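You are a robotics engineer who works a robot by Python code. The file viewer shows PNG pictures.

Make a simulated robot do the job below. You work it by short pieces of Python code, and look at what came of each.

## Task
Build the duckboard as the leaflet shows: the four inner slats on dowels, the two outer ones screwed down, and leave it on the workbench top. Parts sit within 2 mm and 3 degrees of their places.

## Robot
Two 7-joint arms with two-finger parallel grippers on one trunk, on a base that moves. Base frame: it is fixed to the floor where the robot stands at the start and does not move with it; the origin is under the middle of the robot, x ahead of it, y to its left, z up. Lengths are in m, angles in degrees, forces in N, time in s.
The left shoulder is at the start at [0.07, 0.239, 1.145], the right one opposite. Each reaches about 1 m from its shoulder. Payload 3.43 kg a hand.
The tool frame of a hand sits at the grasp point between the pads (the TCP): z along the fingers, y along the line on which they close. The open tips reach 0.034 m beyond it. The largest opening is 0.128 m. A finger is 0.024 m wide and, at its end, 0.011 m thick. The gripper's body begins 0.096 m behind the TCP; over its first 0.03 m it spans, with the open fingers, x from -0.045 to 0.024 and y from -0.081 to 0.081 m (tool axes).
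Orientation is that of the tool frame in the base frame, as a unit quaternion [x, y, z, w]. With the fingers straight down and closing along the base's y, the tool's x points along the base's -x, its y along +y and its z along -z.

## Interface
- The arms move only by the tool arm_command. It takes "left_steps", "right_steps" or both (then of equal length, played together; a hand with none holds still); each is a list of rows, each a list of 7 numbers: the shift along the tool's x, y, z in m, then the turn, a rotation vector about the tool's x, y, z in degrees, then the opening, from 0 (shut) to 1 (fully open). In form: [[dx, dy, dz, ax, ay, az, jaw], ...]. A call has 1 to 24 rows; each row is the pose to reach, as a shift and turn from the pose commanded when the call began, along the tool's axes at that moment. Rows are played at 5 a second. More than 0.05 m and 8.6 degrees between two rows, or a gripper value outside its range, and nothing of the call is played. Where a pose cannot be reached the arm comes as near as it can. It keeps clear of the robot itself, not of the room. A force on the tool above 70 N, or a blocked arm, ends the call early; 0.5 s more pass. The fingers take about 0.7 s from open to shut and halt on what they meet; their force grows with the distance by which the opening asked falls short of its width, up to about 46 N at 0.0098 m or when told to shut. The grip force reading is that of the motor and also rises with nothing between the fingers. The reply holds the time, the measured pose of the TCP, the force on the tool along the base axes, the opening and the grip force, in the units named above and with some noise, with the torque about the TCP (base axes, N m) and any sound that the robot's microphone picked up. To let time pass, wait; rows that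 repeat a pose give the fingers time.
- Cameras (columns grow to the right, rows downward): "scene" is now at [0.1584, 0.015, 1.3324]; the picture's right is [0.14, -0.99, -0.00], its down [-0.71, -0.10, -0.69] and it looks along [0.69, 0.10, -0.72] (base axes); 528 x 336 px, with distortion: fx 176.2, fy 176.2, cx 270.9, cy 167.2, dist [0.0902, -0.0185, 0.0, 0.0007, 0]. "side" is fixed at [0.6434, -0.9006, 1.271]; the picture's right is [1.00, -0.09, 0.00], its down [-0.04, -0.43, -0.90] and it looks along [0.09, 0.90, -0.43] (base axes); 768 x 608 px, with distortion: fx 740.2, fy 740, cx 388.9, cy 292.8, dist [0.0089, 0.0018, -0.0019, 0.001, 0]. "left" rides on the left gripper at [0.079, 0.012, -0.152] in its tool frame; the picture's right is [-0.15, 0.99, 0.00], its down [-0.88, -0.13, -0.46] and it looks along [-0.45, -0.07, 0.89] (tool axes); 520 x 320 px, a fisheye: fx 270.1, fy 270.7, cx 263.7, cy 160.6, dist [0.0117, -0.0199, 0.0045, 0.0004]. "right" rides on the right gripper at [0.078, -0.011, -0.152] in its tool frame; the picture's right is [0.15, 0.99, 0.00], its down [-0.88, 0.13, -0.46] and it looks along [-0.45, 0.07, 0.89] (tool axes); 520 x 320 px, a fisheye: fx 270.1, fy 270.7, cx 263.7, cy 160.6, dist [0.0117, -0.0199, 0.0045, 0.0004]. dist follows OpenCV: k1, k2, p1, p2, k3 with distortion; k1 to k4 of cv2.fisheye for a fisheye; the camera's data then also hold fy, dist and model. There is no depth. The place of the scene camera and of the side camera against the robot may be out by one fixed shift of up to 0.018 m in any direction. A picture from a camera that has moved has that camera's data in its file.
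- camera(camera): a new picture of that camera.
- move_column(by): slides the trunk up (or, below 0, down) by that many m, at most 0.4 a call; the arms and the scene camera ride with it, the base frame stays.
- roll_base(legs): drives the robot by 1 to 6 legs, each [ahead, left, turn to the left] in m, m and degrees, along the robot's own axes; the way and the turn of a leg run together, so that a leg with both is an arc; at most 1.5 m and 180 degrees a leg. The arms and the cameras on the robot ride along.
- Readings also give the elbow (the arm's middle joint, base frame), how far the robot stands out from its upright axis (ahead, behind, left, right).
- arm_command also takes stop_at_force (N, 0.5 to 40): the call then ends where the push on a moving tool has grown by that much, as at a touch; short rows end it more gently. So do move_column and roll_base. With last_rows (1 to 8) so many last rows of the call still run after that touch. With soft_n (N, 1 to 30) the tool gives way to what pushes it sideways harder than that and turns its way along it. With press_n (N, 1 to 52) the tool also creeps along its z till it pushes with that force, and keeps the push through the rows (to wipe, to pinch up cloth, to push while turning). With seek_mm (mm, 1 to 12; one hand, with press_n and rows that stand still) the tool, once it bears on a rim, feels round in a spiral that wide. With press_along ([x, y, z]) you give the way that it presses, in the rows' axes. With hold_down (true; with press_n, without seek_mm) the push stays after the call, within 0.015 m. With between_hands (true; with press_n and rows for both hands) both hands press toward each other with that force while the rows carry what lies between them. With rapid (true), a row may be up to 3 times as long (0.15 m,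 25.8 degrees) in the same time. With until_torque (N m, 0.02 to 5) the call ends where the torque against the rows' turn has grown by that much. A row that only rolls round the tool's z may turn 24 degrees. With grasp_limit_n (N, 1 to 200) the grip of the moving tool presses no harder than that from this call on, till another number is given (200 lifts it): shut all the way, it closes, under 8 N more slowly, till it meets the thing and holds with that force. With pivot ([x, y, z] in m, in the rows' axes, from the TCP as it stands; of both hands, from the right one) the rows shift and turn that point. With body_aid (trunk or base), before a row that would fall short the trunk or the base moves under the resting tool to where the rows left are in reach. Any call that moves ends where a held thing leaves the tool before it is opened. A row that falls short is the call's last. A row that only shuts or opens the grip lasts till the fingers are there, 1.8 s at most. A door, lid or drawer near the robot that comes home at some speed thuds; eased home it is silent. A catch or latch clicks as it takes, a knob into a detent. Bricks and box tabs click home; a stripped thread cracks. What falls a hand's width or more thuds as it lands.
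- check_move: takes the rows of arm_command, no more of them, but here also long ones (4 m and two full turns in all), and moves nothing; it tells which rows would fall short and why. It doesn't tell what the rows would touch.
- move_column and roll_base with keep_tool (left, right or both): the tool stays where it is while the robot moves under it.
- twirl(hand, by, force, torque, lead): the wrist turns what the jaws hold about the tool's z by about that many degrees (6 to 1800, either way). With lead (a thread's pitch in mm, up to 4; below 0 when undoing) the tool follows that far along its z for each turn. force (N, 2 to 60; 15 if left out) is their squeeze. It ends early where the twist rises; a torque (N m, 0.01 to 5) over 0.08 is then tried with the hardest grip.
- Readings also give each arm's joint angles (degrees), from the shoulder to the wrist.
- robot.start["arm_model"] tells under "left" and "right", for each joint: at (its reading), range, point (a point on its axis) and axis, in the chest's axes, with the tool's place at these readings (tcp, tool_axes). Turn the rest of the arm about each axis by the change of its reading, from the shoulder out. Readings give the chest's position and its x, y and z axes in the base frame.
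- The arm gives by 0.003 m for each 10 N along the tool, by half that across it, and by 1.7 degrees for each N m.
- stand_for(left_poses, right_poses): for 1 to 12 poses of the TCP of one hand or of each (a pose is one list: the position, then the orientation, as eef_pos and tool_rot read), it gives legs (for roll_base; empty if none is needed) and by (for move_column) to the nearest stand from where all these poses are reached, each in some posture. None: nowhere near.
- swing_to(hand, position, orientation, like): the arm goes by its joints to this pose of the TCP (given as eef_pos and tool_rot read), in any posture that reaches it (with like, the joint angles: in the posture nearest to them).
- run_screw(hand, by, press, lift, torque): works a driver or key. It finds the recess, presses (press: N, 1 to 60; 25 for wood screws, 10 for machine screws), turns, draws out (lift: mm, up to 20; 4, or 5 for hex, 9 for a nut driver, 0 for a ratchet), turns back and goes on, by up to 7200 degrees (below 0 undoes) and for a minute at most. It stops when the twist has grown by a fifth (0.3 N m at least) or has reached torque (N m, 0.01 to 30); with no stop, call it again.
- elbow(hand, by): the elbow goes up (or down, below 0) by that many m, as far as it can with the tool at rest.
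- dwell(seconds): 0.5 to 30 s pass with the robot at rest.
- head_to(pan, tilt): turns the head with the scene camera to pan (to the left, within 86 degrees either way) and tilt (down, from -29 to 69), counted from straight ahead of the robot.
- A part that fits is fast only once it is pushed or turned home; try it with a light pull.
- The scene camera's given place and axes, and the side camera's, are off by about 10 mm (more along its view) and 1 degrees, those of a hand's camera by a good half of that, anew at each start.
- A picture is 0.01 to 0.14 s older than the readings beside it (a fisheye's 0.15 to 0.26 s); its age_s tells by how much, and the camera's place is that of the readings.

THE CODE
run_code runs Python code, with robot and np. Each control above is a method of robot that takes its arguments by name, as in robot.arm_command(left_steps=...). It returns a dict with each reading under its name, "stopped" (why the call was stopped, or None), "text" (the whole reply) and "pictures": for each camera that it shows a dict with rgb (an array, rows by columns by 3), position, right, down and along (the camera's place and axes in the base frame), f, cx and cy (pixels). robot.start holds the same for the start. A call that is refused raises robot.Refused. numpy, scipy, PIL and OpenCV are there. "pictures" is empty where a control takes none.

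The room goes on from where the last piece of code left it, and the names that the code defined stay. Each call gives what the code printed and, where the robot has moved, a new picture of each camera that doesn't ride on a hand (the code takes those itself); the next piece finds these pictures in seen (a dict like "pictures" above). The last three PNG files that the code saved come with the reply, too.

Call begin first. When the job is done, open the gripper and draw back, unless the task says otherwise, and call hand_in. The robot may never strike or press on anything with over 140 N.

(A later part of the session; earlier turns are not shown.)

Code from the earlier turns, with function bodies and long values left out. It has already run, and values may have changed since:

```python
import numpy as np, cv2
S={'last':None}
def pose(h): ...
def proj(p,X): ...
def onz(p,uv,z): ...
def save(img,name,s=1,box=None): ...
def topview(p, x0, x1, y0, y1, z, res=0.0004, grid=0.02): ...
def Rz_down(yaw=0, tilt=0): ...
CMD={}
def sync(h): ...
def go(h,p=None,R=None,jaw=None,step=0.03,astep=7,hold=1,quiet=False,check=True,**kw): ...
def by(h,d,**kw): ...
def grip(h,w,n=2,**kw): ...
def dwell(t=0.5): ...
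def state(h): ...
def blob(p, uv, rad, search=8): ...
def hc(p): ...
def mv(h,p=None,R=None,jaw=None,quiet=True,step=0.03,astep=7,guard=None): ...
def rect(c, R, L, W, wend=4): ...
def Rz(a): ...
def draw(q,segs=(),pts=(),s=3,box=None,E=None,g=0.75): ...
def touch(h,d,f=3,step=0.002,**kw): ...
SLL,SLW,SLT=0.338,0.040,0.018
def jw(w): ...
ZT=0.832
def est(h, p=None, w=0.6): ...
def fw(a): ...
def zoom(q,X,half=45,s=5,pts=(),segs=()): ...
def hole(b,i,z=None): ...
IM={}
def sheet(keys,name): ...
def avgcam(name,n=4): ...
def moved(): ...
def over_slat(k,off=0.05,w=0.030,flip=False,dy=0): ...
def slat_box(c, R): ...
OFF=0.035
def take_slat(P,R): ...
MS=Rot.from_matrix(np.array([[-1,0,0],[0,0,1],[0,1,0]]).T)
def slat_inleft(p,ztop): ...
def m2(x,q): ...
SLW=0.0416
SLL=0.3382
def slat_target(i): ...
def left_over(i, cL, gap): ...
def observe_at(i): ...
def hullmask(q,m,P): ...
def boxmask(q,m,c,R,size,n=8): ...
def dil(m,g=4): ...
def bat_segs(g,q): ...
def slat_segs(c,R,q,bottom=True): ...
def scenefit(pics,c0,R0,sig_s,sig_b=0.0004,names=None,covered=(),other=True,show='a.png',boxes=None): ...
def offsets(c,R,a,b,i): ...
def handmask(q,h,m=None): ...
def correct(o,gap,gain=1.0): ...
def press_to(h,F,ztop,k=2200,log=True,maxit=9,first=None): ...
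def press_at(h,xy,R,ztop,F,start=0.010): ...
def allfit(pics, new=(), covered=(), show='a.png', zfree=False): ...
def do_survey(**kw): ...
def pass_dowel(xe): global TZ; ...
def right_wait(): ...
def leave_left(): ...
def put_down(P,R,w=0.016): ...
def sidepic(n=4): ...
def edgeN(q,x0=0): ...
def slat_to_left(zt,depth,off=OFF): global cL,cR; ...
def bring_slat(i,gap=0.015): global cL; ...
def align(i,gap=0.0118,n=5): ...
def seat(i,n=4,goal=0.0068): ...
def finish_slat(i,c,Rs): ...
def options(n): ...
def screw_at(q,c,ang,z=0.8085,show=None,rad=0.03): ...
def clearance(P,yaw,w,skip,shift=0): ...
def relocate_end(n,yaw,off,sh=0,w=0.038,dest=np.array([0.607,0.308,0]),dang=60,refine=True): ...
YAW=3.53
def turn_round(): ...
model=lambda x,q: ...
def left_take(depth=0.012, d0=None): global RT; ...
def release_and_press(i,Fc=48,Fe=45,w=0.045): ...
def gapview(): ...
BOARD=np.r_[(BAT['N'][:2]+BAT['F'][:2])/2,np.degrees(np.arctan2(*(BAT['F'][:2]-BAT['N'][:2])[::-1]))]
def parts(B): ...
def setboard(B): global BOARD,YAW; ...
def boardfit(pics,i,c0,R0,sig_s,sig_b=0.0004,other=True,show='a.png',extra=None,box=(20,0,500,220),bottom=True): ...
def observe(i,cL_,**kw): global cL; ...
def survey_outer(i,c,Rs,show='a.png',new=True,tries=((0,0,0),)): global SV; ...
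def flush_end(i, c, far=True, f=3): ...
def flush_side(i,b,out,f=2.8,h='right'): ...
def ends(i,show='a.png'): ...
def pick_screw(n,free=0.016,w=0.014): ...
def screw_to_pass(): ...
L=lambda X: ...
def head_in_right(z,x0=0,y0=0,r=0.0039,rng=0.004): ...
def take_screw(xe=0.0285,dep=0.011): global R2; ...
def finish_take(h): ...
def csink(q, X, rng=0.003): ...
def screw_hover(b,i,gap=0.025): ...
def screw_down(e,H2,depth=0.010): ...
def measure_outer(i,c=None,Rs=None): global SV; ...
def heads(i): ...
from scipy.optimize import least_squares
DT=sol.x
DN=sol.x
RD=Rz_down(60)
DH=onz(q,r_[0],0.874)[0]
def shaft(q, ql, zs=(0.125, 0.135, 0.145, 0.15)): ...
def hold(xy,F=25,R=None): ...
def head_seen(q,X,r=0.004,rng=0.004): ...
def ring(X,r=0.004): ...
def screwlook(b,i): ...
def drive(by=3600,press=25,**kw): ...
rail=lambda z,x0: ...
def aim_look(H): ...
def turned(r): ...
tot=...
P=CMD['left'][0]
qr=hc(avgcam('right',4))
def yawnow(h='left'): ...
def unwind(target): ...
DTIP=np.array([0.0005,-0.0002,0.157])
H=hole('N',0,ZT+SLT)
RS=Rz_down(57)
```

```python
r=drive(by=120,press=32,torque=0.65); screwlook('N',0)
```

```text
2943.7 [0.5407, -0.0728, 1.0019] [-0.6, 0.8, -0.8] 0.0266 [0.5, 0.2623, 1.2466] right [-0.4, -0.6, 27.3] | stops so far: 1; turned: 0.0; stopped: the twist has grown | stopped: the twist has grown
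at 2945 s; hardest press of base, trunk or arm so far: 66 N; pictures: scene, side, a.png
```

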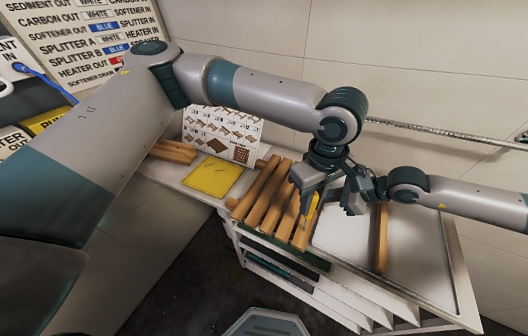

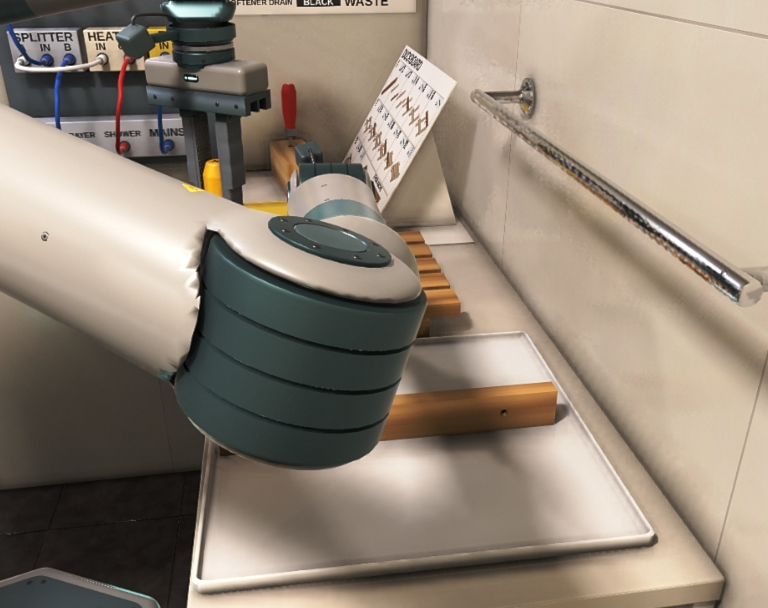

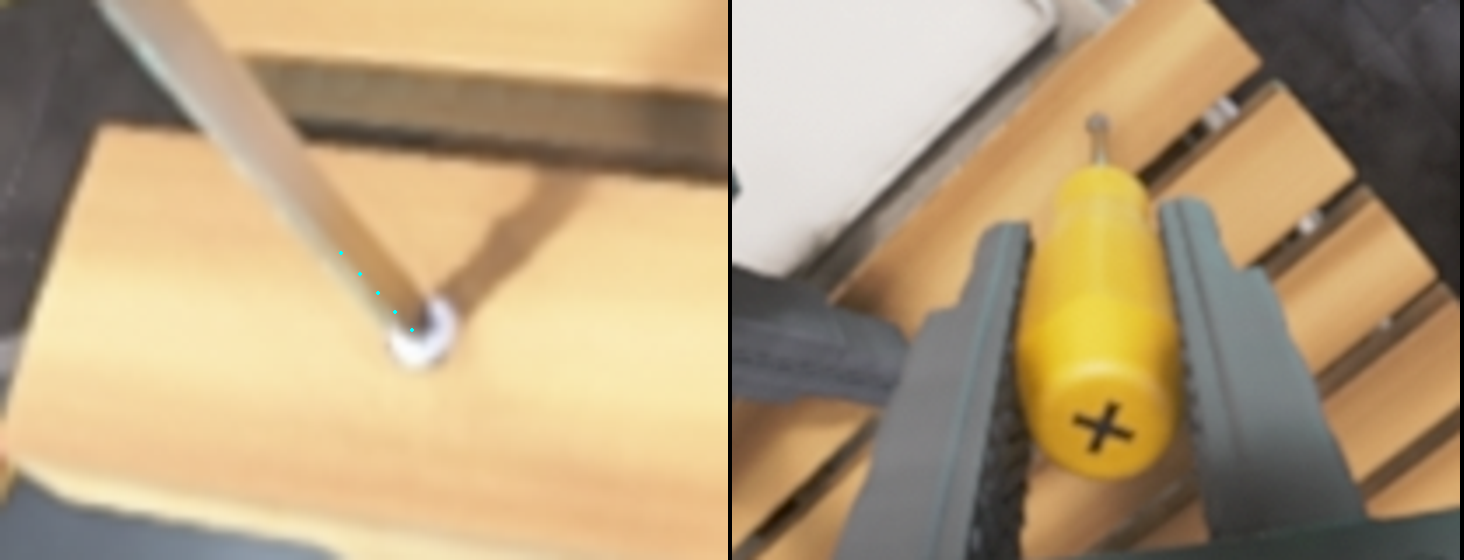

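```python
sync('left'); sync('right')
ql=hc(avgcam('left',3)); Hq,s_=head_seen(ql,hole('N',0,ZT+SLT)); tp=ql['R'].inv().apply(Hq-ql['P']); print('head in tool',tp,s_)
DTIP=np.array([tp[0],tp[1],tp[2]+0.0025])
by('left',[0,0,0.012],check=False,quiet=True,step=0.004); P=CMD['left'][0]
go('left',[P[0],P[1],1.07],check=False,quiet=True)
mv('left',[0.58,0.1,1.08],Rz_down(57),guard=False)
r=go('right',CMD['right'][0]+[0,0,0.02],check=False,step=0.004); go('right',CMD['right'][0]+[0,-0.03,0.06],check=False,quiet=True)
mv('left',[0.62,0.38,1.08],Rz_down(60))
def over_block(gap=0.025):
    mv('left',DH+[0,0,0.05]-RD.apply(DTIP),RD); mv('left',DH+[0,0,gap]-RD.apply(DTIP),RD); state('left')
    q=hc(avgcam('left',3)); r_=blob(q,proj(q,DH)[0],0.004/0.33*270,4); X=onz(q,r_[0],0.874)[0]; T=q['P']+q['R'].apply(DTIP)
    print('hole',X,'hole-tip',(X-T)*1000); IM['a']=zoom(q,DH,half=25,s=10,pts=ring(X)+[T]); sheet(['a'],'a.png'); return X-T
e=over_block(0.035)
```

```text
head in tool [0.0047 0.0013 0.1511] 9.971383205859334
right t=2950.4 pos [ 0.6514 -0.0777  0.8904] F [0.1, 0.2, -0.6] T [-0.02, 0.01, 0.01] w 0.0001 g 0.0 stopped: None
elbow raised [0.2901, 0.4702, 1.2946]
elbow raised [0.2827, 0.4542, 1.334]
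left [0.6199 0.5607 1.0744] err [-0.0025 -0.0015  0.0032] [0.1413 0.2139 0.0978]
left elbow [0.2929, 0.459, 1.3132] q [116.1, 43.9, -122.4, 59.4, 112.9, -87.8, 48.1] chest [0.1399, -0.1543, 1.1832] base [0.1345, -0.1576, 21.5]
left elbow [0.289, 0.4639, 1.309] q [115.2, 44.6, -122.2, 60.9, 112.3, -86.5, 48.9] chest [0.1398, -0.1545, 1.1832] base [0.1345, -0.1576, 21.5]
hole [0.6141 0.556  0.874 ] hole-tip [ -1.5265  -0.6269 -32.4716]
at 2965 s; hardest press of base, trunk or arm so far: 66 N; pictures: scene, side, a.png
```

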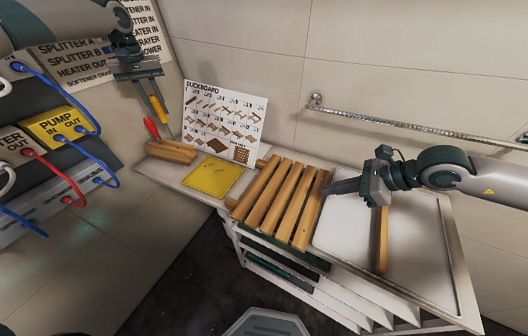

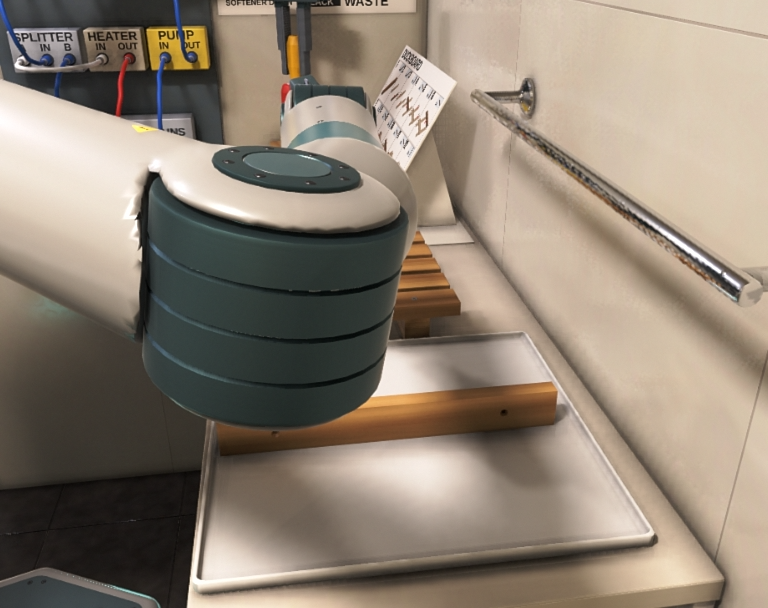

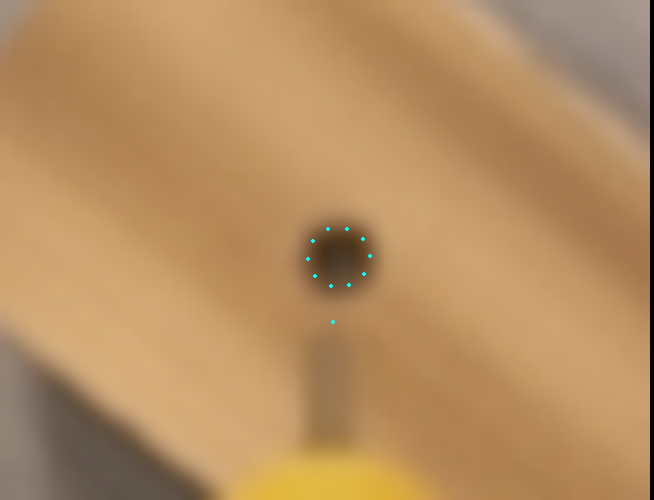

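```python
def put_driver(e):
    r=go('left',CMD['left'][0]+[e[0]*0.7,e[1]*0.7,e[2]+0.006],step=0.006,check=False,quiet=True)
    r=go('left',CMD['left'][0]+[0,0,-0.02],step=0.003,stop_at_force=3,check=False)
    if r['stopped']: raise RuntimeError('not in the hole')
    P=CMD['left'][0]; sh=RD.apply([DTIP[0]*0.5,DTIP[1]*0.5,0])
    r=go('left',[P[0]+sh[0],P[1]+sh[1],0.972],step=0.004,stop_at_force=4,check=False)
    if not r['stopped']: r=touch('left',[0,0,-0.02],f=3,step=0.002)
    z=pose('left')[0][2]; print('z',z,dwell()['left_mean force']); state('left')
    assert z<0.97
    grip('left',0.055,n=4,quiet=True); dwell(0.5)
    r=go('left',CMD['left'][0]+[0,0,0.09],step=0.012,stop_at_force=4,check=False); assert not r['stopped']
    q=hc(avgcam('left',2)); IM['a']=zoom(q,[0.615,0.556,0.95],half=70,s=4,pts=[DT,DN]); sheet(['a'],'a.png')
put_driver(e)
```

```text
left t=2968.7 pos [0.617  0.5587 1.0161] F [-0.3, -0.7, -0.4] T [-0.04, 0.06, 0.01] w 0.0266 g 43.8 stopped: None
left t=2971.7 pos [0.6162 0.5577 0.9707] F [-0.2, -0.6, -0.9] T [0.02, 0.01, 0.0] w 0.0266 g 43.4 stopped: None
  >> stopped in row 9 (left hand): force
z 0.9603 [0.15, 0.16, 0.78]
left elbow [0.2866, 0.475, 1.2594] q [107.8, 46.5, -123.1, 65.0, 110.0, -77.3, 51.0] chest [0.1396, -0.1546, 1.18] base [0.1345, -0.1576, 21.5]
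left t=2980.4 pos [0.6169 0.5566 1.0524] F [0.8, -0.1, -0.2] T [-0.06, -0.01, 0.02] w 0.0547 g 0.0 stopped: None
at 2981 s; hardest press of base, trunk or arm so far: 66 N; pictures: scene, side, a.png
```

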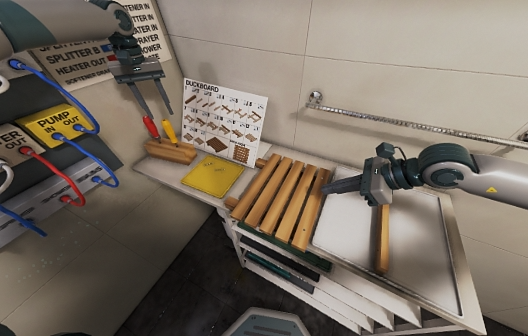

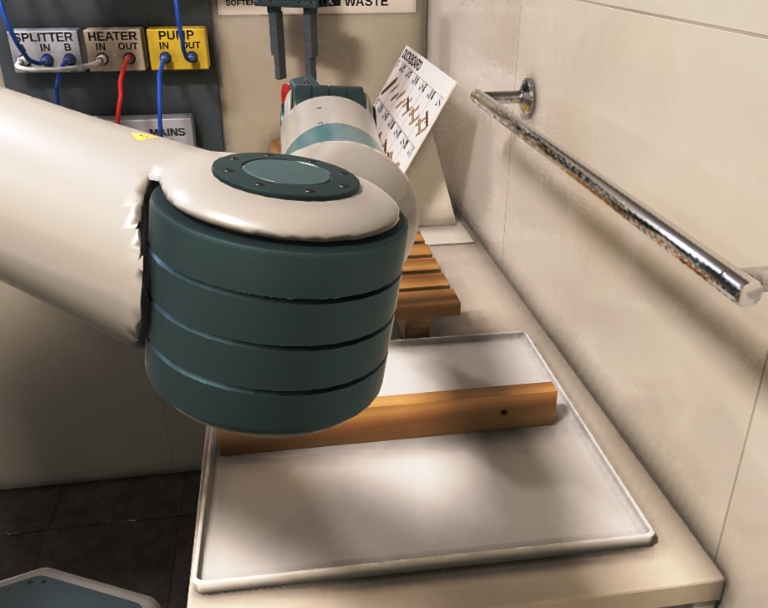

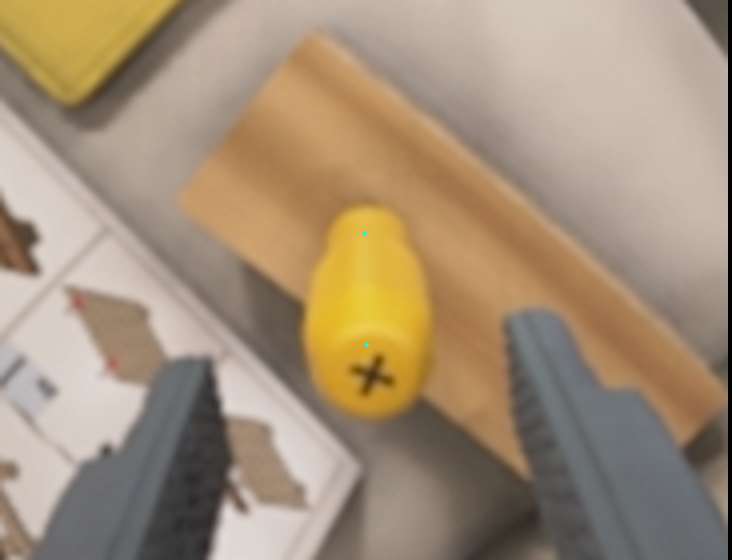

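```python
mv('left',[0.60,0.45,1.06],Rz_down(45)); mv('left',[0.60,0.40,1.0],Rz_down(30,0))
mv('right',[0.65,-0.1,1.0],Rz_down(-86.5,0))
o,c,Rs,cs=measure_outer(0)
mv('right',[0.68,0.16,0.99],Rz_down(-40),jaw=1.0); mv('right',[0.70,0.17,0.96],Rz_down(YAW)); W1=hc(avgcam('right',3))
mv('right',[0.62,0.17,1.0],Rz_down(YAW)); W2=hc(avgcam('right',3))
_,_,sl=parts(BOARD); seg=rect(np.r_[sl[5][:2],ZT+SLT],Rz(YAW),SLL,SLW)+rect(np.r_[sl[5][:2],ZT],Rz(YAW),SLL,SLW)
IM['a']=draw(W1,seg,s=3,box=(200,60,460,260)); IM['b']=draw(W2,seg,s=3,box=(200,60,460,260)); sheet(['a','b'],'b.png')
```

```text
right [ 0.6482 -0.0954  0.9873] err [ 0.0018 -0.0046  0.0127] [ 1.6241 -0.1124 -0.0646]
right elbow [0.7095, -0.423, 1.2329] q [98.7, 35.3, -93.1, 120.5, -82.6, 89.5, 13.0] chest [0.1403, -0.1544, 1.1767] base [0.1345, -0.1576, 21.5]
right [ 0.5679 -0.0384  0.9517] err [ 0.0025 -0.0019  0.0083] [ 1.3787 -0.0688  0.0297]
right elbow [0.7185, -0.3382, 1.2004] q [92.8, 23.7, -91.8, 124.6, -87.7, 89.2, -61.3] chest [0.1399, -0.1534, 1.1812] base [0.1345, -0.1576, 21.5]
right [ 0.7382 -0.0288  0.9421] err [ 0.0018 -0.0002  0.0079] [ 0.9319 -0.4278  0.0297]
right elbow [0.7173, -0.3672, 1.1911] q [90.8, 27.6, -92.1, 98.6, -89.4, 89.0, -91.1] chest [0.1394, -0.1538, 1.1873] base [0.1345, -0.1576, 21.5]
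right [ 0.6494 -0.0037  0.9849] err [-0.0012 -0.0014  0.0051] [ 0.5752 -0.2242  0.1654]
right elbow [0.7192, -0.3347, 1.2222] q [94.7, 23.5, -90.5, 109.6, -85.3, 90.2, 14.2] chest [0.1408, -0.1534, 1.1875] base [0.1345, -0.1576, 21.5]
fit: pts [(75, 2, 250, 0), (65, 27, 190, 1), (97, 20, 237, 1)] med 0.45 board [0.6437 0.0685 3.6887]
batten hole minus slat hole, mm: near [-0.3  -0.63 -0.  ] far [-0.33 -0.25 -0.  ] roll -0.00
far ends [ 0.74 -0.35 -0.12]
right [0.6804 0.1616 0.984 ] err [-0.0004 -0.0016  0.006 ] [ 0.4405  0.2054 -0.0142]
right elbow [0.6785, -0.1784, 1.2135] q [93.3, 2.0, -89.6, 76.7, -87.2, 91.6, -43.5] chest [0.139, -0.1531, 1.1874] base [0.1345, -0.1576, 21.5]
at 3006 s; hardest press of base, trunk or arm so far: 66 N; pictures: scene, side, a.png, b.png
```

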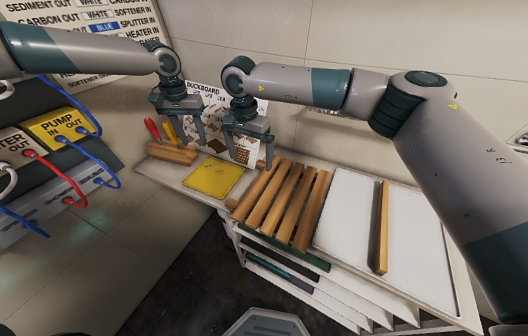

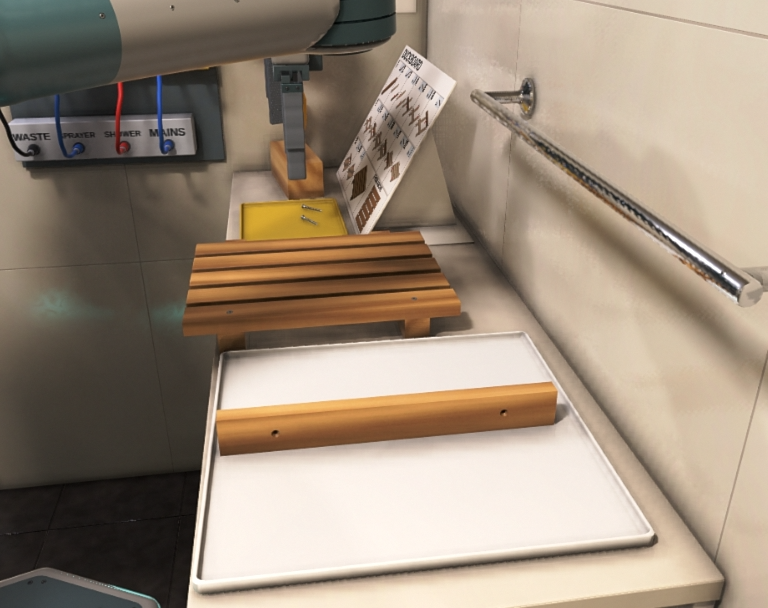

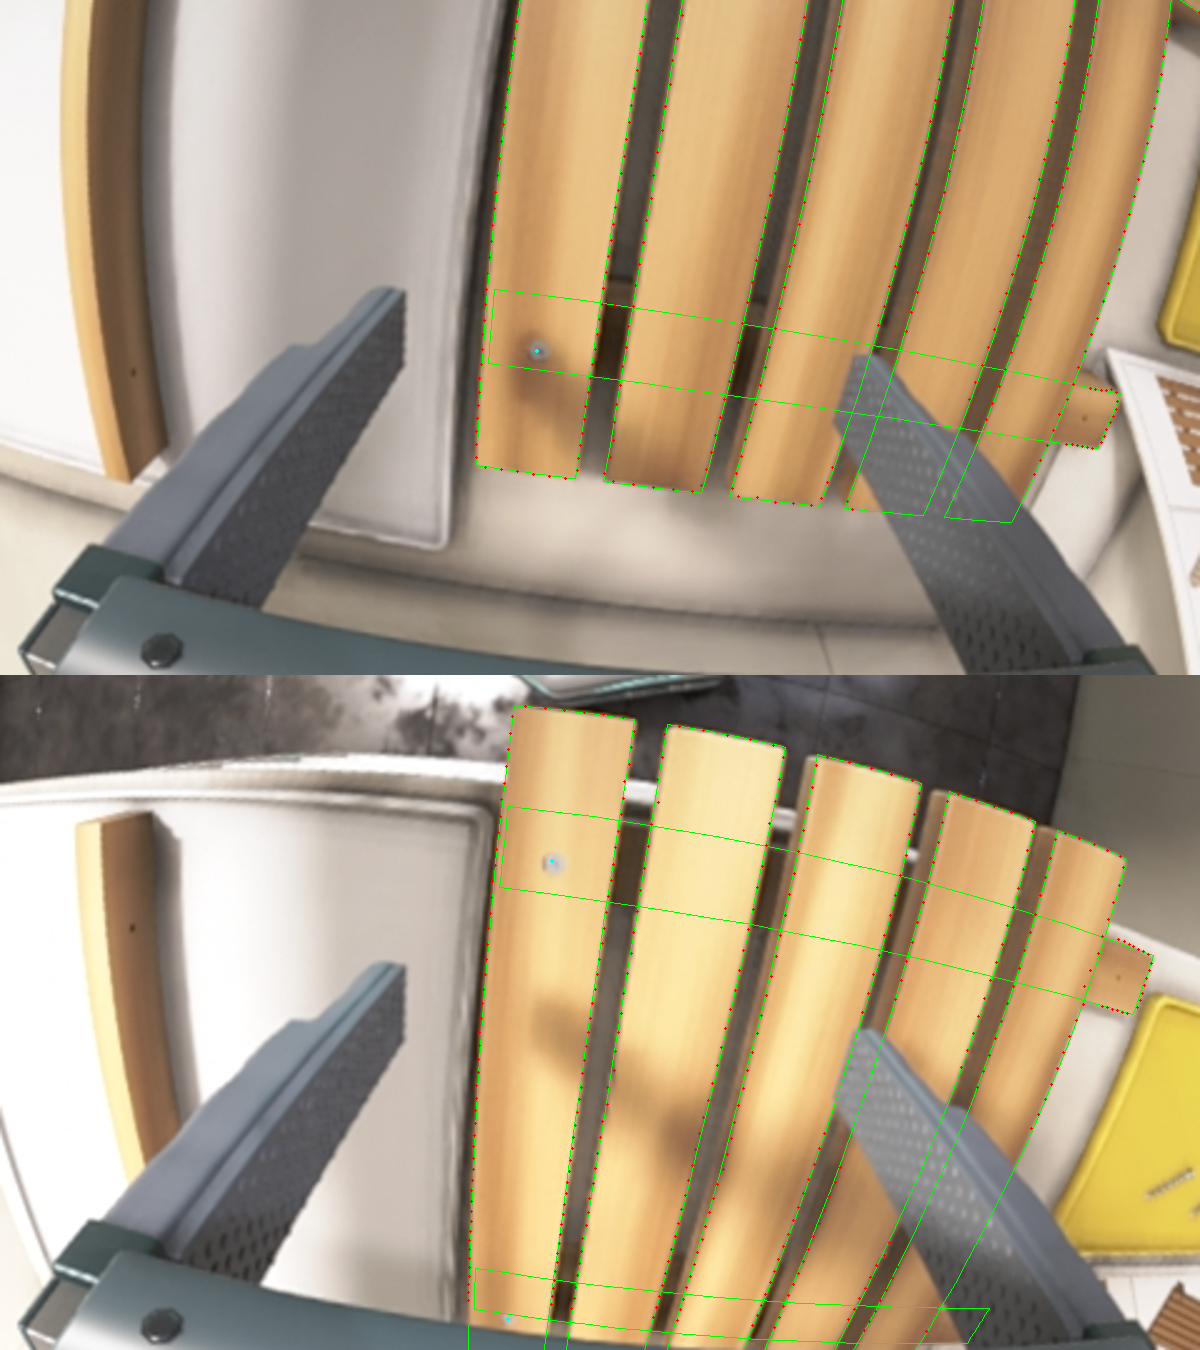

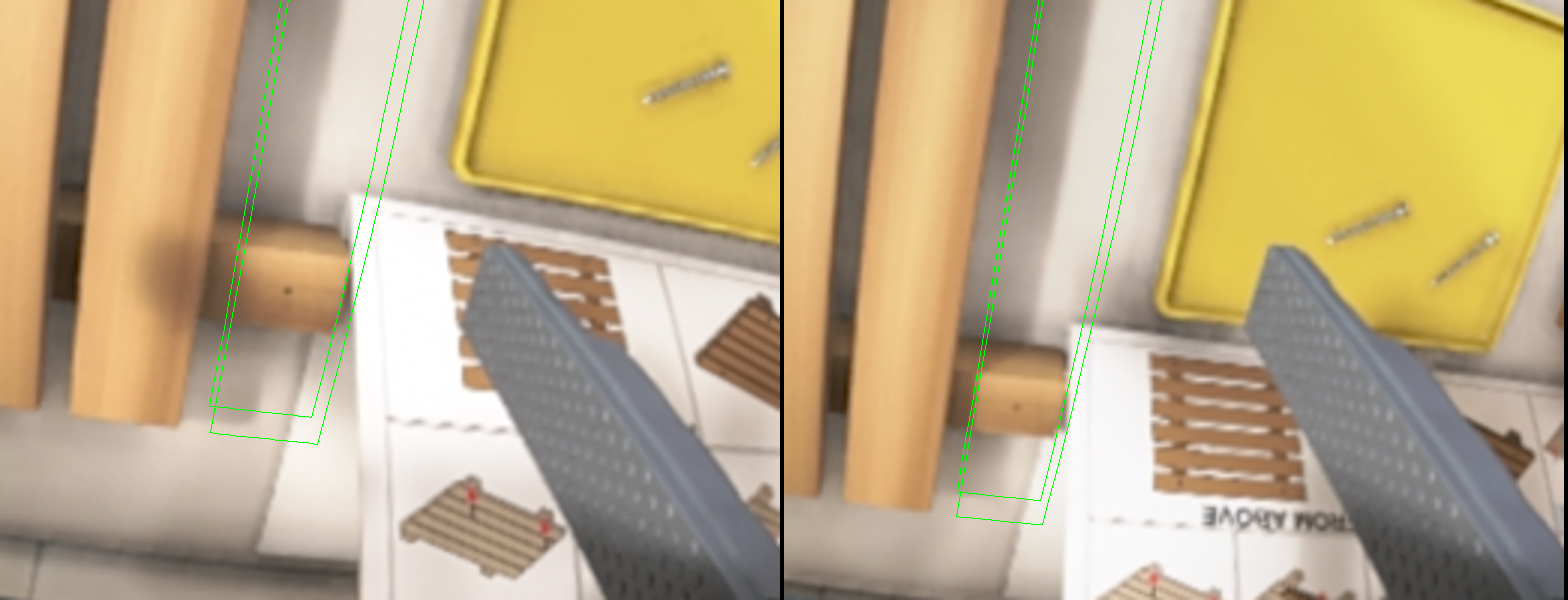

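```python
def px(u,v,off=0): return np.array([200+(u-off)/3-0.5+0.17,60+v/3-0.5+0.17])
c1,c2=px(352,194),px(1072,324,784)
sol=least_squares(lambda X: np.r_[proj(W1,X)[0]-c1,proj(W2,X)[0]-c2],[0.712,0.235,0.80]); print('corner',sol.x,sol.fun); C0=sol.x
s=sidepic(); print(proj(s,C0))
# edge line from the corner: direction fitted to the edge pixels, slope known from the side view
E1=[px(357,300),px(360,400),px(359,590)]; E2=[px(1069,440,784),px(1066,520,784),px(1062,595,784)]
def f(x):
    d=np.array([0.6,x[0],1.0]); out=[]
    for q,E in ((W1,E1),(W2,E2)):
        L=proj(q,[C0+d*t for t in np.linspace(0,0.2,400)])
        for e_ in E:
            k=np.abs(L[:,1]-e_[1]).argmin(); out.append(L[k,0]-e_[0])
    return np.array(out)
sol=least_squares(f,[0.0],diff_step=0.01); print(sol.x,sol.fun.round(1))
n=fw(YAW+90); cen=np.r_[BOARD[:2],0]
for z in (0.8,0.832,0.85,0.87,0.9):
    X=C0+np.array([0.6,sol.x[0],1])*(z-C0[2]); print(z,X.round(4),'beyond the batten end by %.1f mm'%(((X-cen)@n-0.1548)*1000))
# the slat tray's rim
q=cs[2]; im=topview(cs[0],0.50,0.84,-0.13,-0.06,0.814,0.0005,0.01); save(im,'a.png')
```

```text
corner [0.7157 0.2294 0.8064] [-0.1594 -0.0725  0.1923  0.091 ]
[[359.3182 245.1272]]
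[0.0297] [-0.4 -0.5 -0.1  0.2  0.2  0.5]
0.8 [0.7119 0.2293 0.8   ] beyond the batten end by 1.2 mm
0.832 [0.7311 0.2302 0.832 ] beyond the batten end by 0.9 mm
0.85 [0.7419 0.2307 0.85  ] beyond the batten end by 0.8 mm
0.87 [0.7539 0.2313 0.87  ] beyond the batten end by 0.6 mm
0.9 [0.7719 0.2322 0.9   ] beyond the batten end by 0.3 mm
at 3006 s; hardest press of base, trunk or arm so far: 66 N; pictures: scene, side, a.png
```

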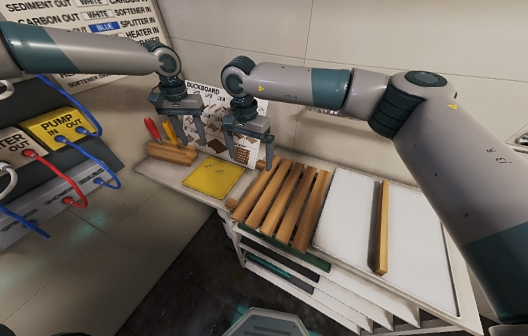

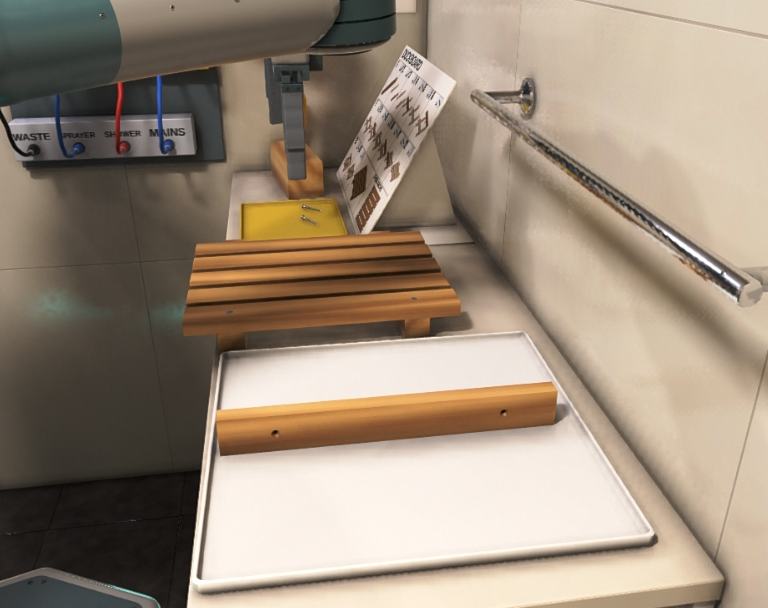

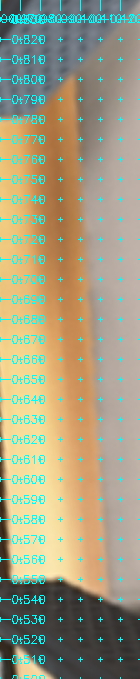

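```python
mv('right',[0.66,-0.13,0.97],Rz_down(YAW)); est('right',w=1.0); W3=hc(avgcam('right',3))
mv('right',[0.65,-0.18,0.96],Rz_down(50)); W4=hc(avgcam('right',3))
a_,b_,_=parts(BOARD)
def batbox(g): return rect(np.r_[g[:2],0.80],Rz(g[2]),0.3094,0.032)+rect(np.r_[g[:2],0.816],Rz(g[2]),0.3094,0.032)
IM['a']=draw(W3,[],s=3.5,box=(220,0,380,240)); IM['b']=draw(W3,batbox(a_)+batbox(b_),s=3.5,box=(220,0,380,240)); sheet(['a','b'],'a.png')
save(topview(W3,0.50,0.86,-0.13,-0.06,0.816,0.0004,0.01).transpose(1,0,2),'b.png')
```

```text
right [ 0.6462 -0.1794  0.9584] err [ 0.0038 -0.0006  0.0016] [ 0.      0.     -0.3107]
right elbow [0.6873, -0.5189, 1.1871] q [90.3, 48.4, -87.7, 129.5, -88.4, 91.7, -127.4] chest [0.1396, -0.1536, 1.1818] base [0.1345, -0.1576, 21.5]
at 3013 s; hardest press of base, trunk or arm so far: 66 N; pictures: scene, side, a.png, b.png
```

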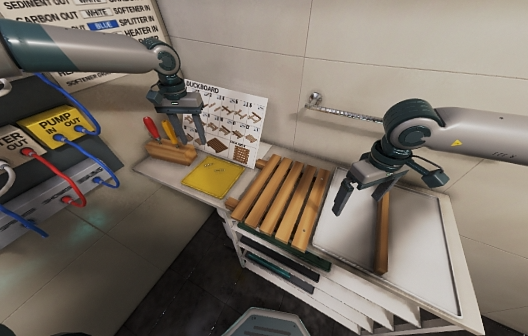

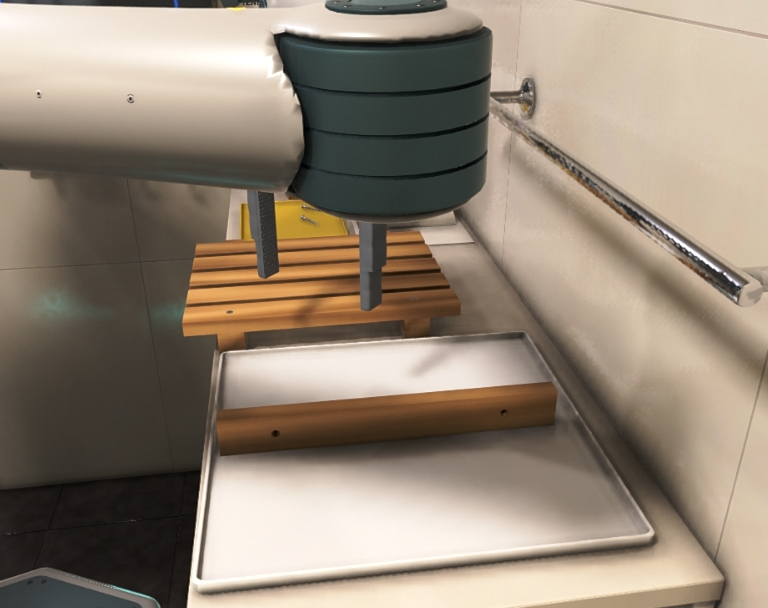

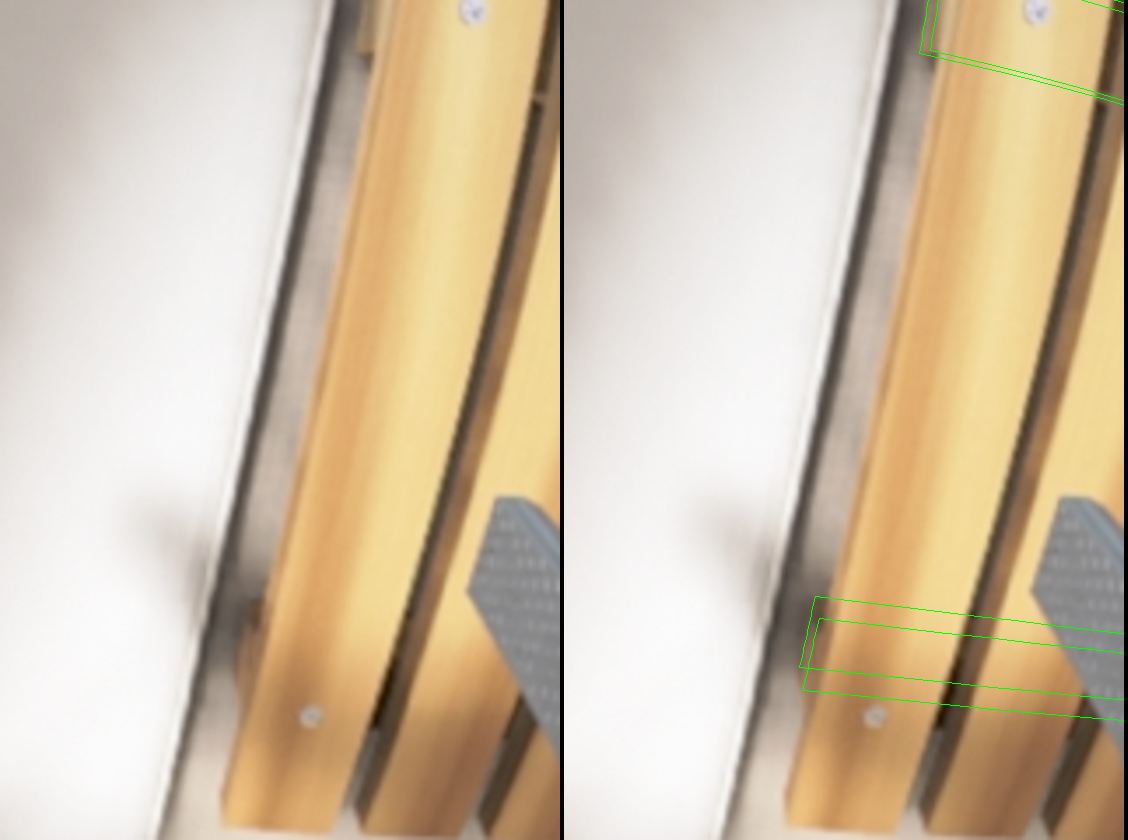

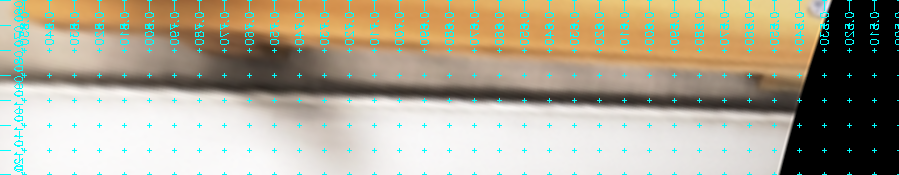

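```python
mv('right',[0.66,-0.22,1.0],Rz_down(0),jaw=0)
n=fw(YAW+90); _,_,sl=parts(BOARD); E=np.r_[sl[4][:2],0]+n*SLW/2; R=Rz_down(YAW+90)
P0=E+n*(0.012+0.005); P0[2]=ZT+SLT-0.012+0.034
mv('left',[0.62,0.27,0.97],Rz_down(60),jaw=1.0); mv('left',P0+[0,0,0.05],R); mv('left',P0+[0,0,0.022],R); est('left',w=1.0)
r=go('left',P0,R,step=0.004,stop_at_force=3,check=False,quiet=True); assert not r['stopped']
r=go('left',P0-n*(0.005+0.012),Rz_down(YAW+90-1.0),step=0.001,stop_at_force=14,check=False,hold=3); print(r.get('left_mean force'))
by('left',n*0.004,check=False,quiet=True,step=0.004); by('left',[0,0,0.06],check=False,quiet=True)
mv('left',[0.61,0.38,0.99],Rz_down(40),jaw=jw(0.06))
setboard(BOARD+np.r_[-n[:2]*0.012,-1.0])
o,c,Rs,cs=measure_outer(0)
```

```text
left t=3029.6 pos [0.6367 0.1691 0.8743] F [0.3, 3.7, 0.8] T [0.08, -0.06, 0.22] w 0.1283 g 0.0 stopped: None
[0.04, 4.08, 1.09]
fit: pts [(78, 0, 252, 0), (65, 24, 192, 1), (102, 19, 254, 1)] med 0.42 board [0.6439 0.0562 2.9932]
batten hole minus slat hole, mm: near [-0.45 -0.75 -0.  ] far [-0.47 -0.39 -0.  ] roll -0.00
far ends [ 0.77 -0.34 -0.12]
at 3046 s; hardest press of base, trunk or arm so far: 66 N; pictures: scene, side, a.png
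```

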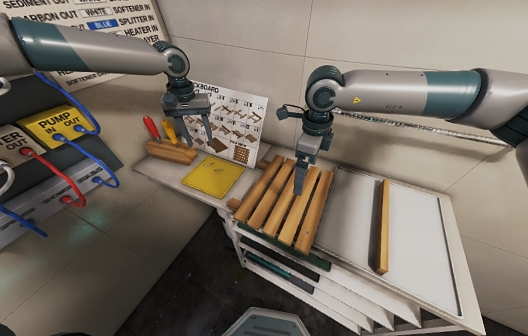

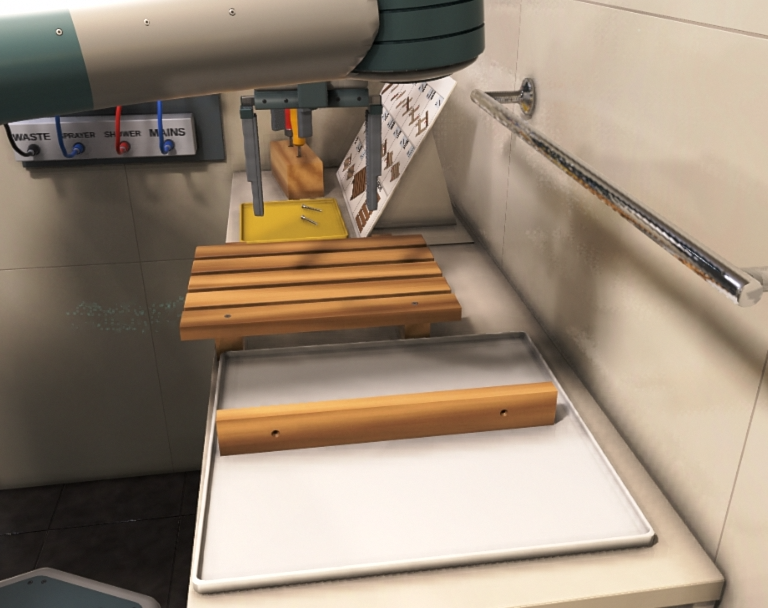

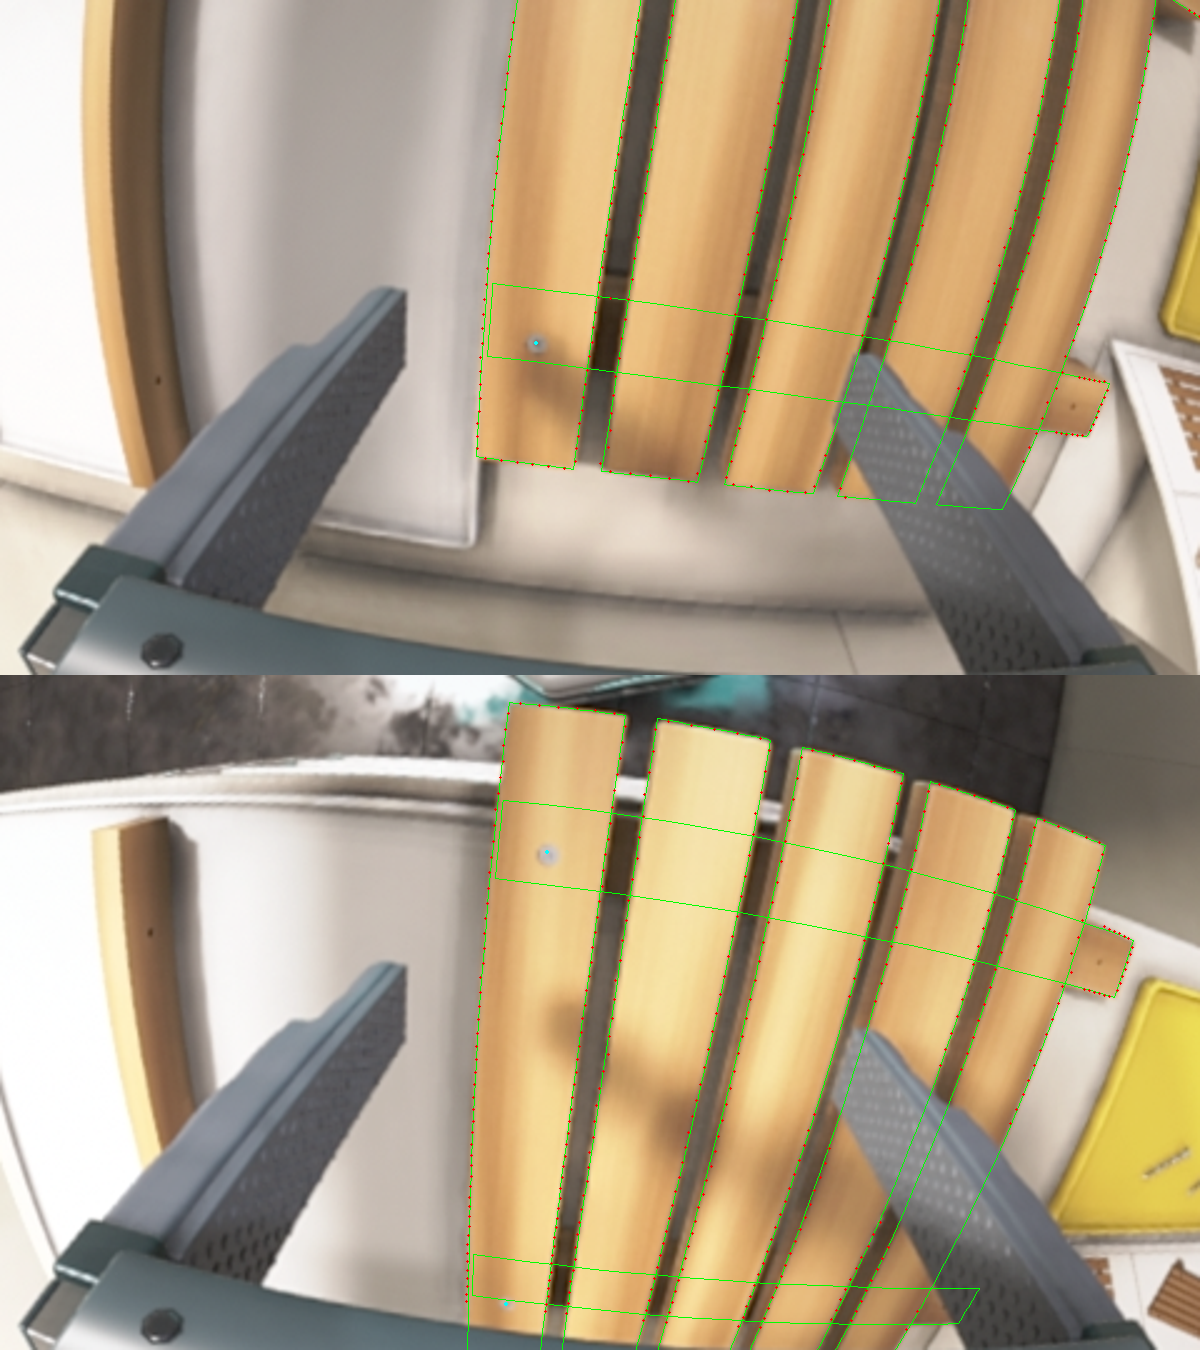

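```python
mv('right',[0.66,-0.2,0.98],Rz_down(-90),jaw=jw(0.03)); mv('right',[0.68,-0.27,0.96],Rz_down(-177)); state('right')
P,R=over_slat(2,off=-OFF,w=0.030,flip=True); print(P)
zt=take_slat(P,R); print(zt)
def slat_in_right(name='b'):
    q=hc(avgcam('right',2)); c_=np.array([OFF,0.0005,zt+SLW/2]); IM[name]=draw(q,slat_box(q['P']+q['R'].apply(c_),q['R']*MS),s=2,box=(150,0,400,270))
    s=sidepic(); IM[name+'s']=zoom(s,q['P']+q['R'].apply(c_),half=150,s=1.8,segs=slat_box(q['P']+q['R'].apply(c_),q['R']*MS))
slat_in_right('a'); sheet(['a','as'],'b.png')
```

```text
right elbow [0.6357, -0.6072, 1.2002] q [93.5, 62.4, -92.7, 129.2, -88.7, 89.3, 85.3] chest [0.1398, -0.155, 1.1882] base [0.1345, -0.1576, 21.5]
edgefit n 75 med px 0.19
slat [ 0.7148 -0.2803  2.9847] [0.002  0.0001 0.0493]
hand [ 0.6787 -0.2799  0.8929]
[ 0.6799 -0.2821  0.859 ]
right t=3057.2 pos [ 0.678  -0.283   0.8516] F [0.4, 0.7, 0.3] T [0.02, 0.02, 0.03] w 0.0311 g 0.1 stopped: None
right t=3059.2 pos [ 0.678  -0.2832  0.8516] F [1.2, -1.3, 2.7] T [-0.1, -0.06, 0.12] w 0.0178 g 23.0 stopped: None
load [-0.15, 0.08, -1.95] [-0.01, 0.04, 0.01] 0.0178
load [0.13, -0.15, -1.99] [0.03, 0.08, 0.0] 0.0178
load [0.13, 0.05, -1.45] [0.0, 0.07, 0.0] 0.0178
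0.0046013237802389195
at 3065 s; hardest press of base, trunk or arm so far: 66 N; pictures: scene, side, a.png, b.png
```

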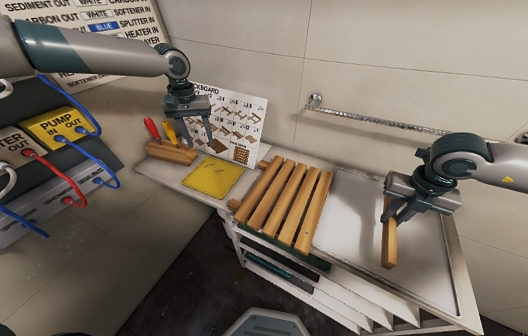

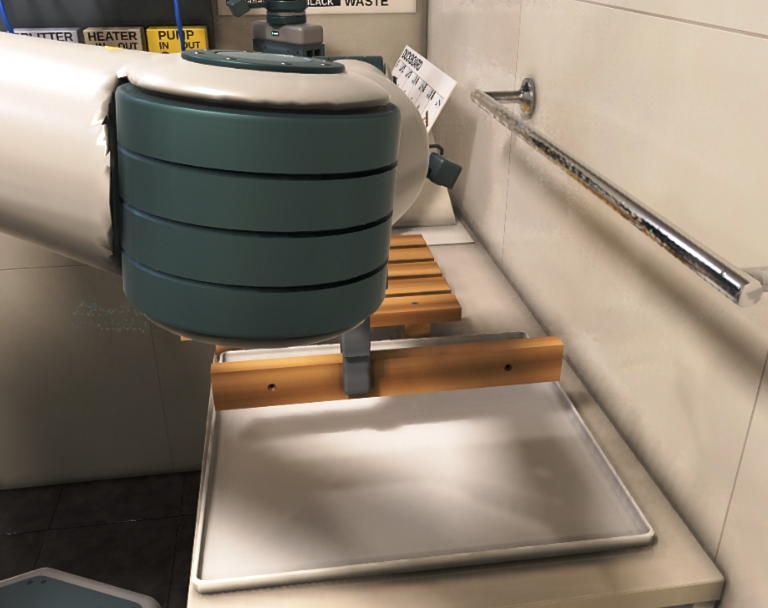

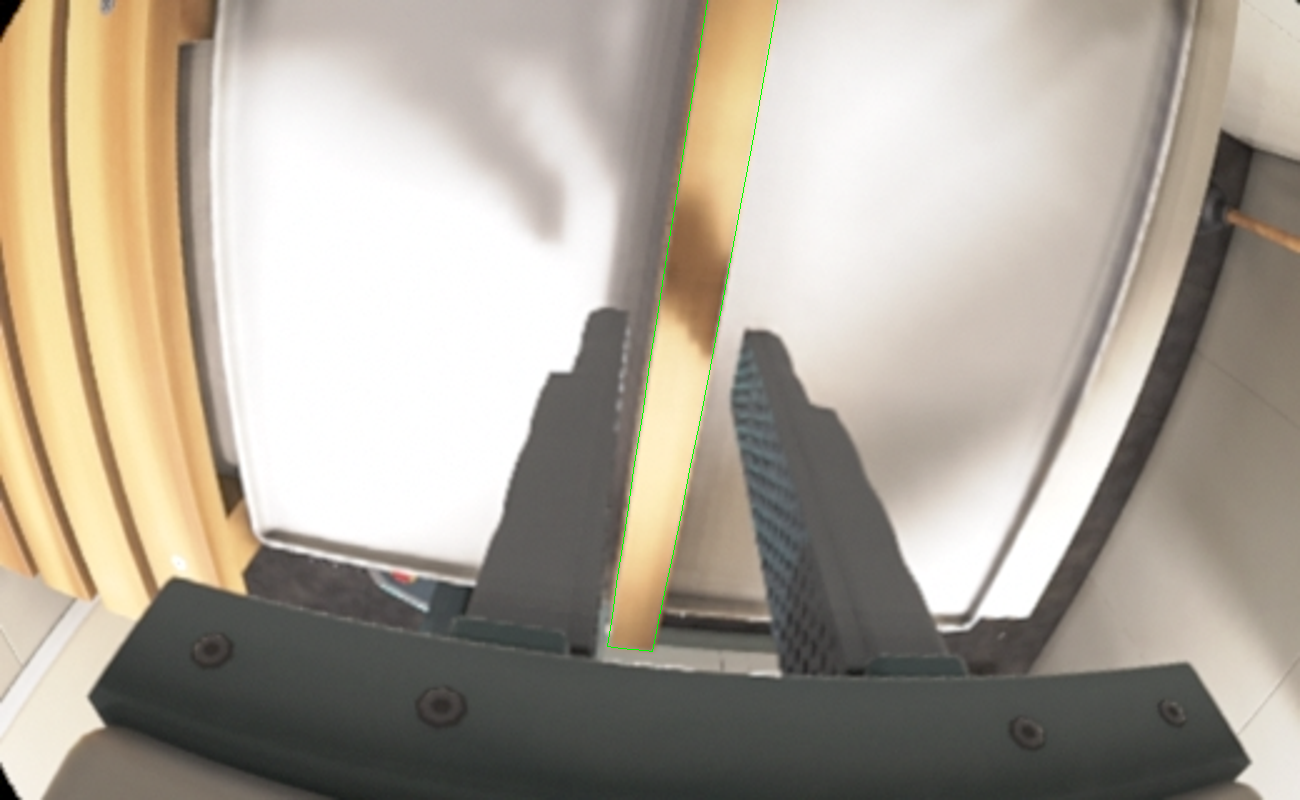

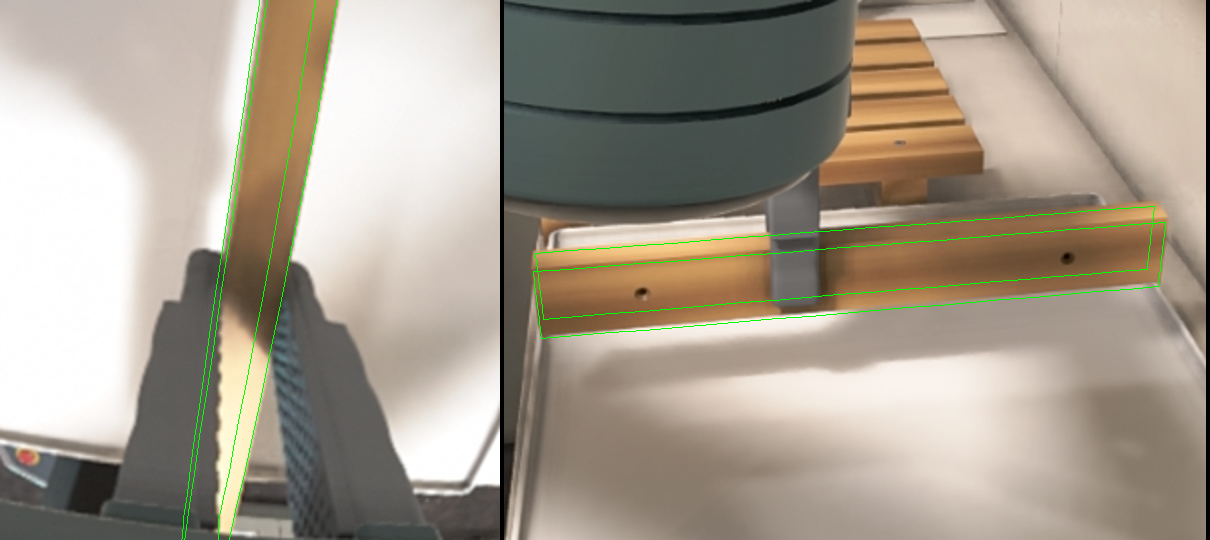

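```python
r=grip('right',0,n=3,grasp_limit_n=200)
mv('right',[0.66,-0.27,0.925],step=0.008)
for yw in (-133,-88,-44,0): mv('right',R=Rz_down(yw),astep=3); assert S['last']['right_width']>0.015
slat_in_right('a'); sheet(['a','as'],'b.png'); print(dwell()['right_mean force'],S['last']['right_gripper_force'])
```

```text
right t=3065.6 pos [ 0.6806 -0.2824  0.9039] F [-0.1, -0.5, -1.7] T [0.02, 0.05, 0.0] w 0.0176 g 46.0 stopped: None
[-0.02, -0.18, -1.75] 46.4
at 3083 s; hardest press of base, trunk or arm so far: 66 N; pictures: scene, side, b.png
```

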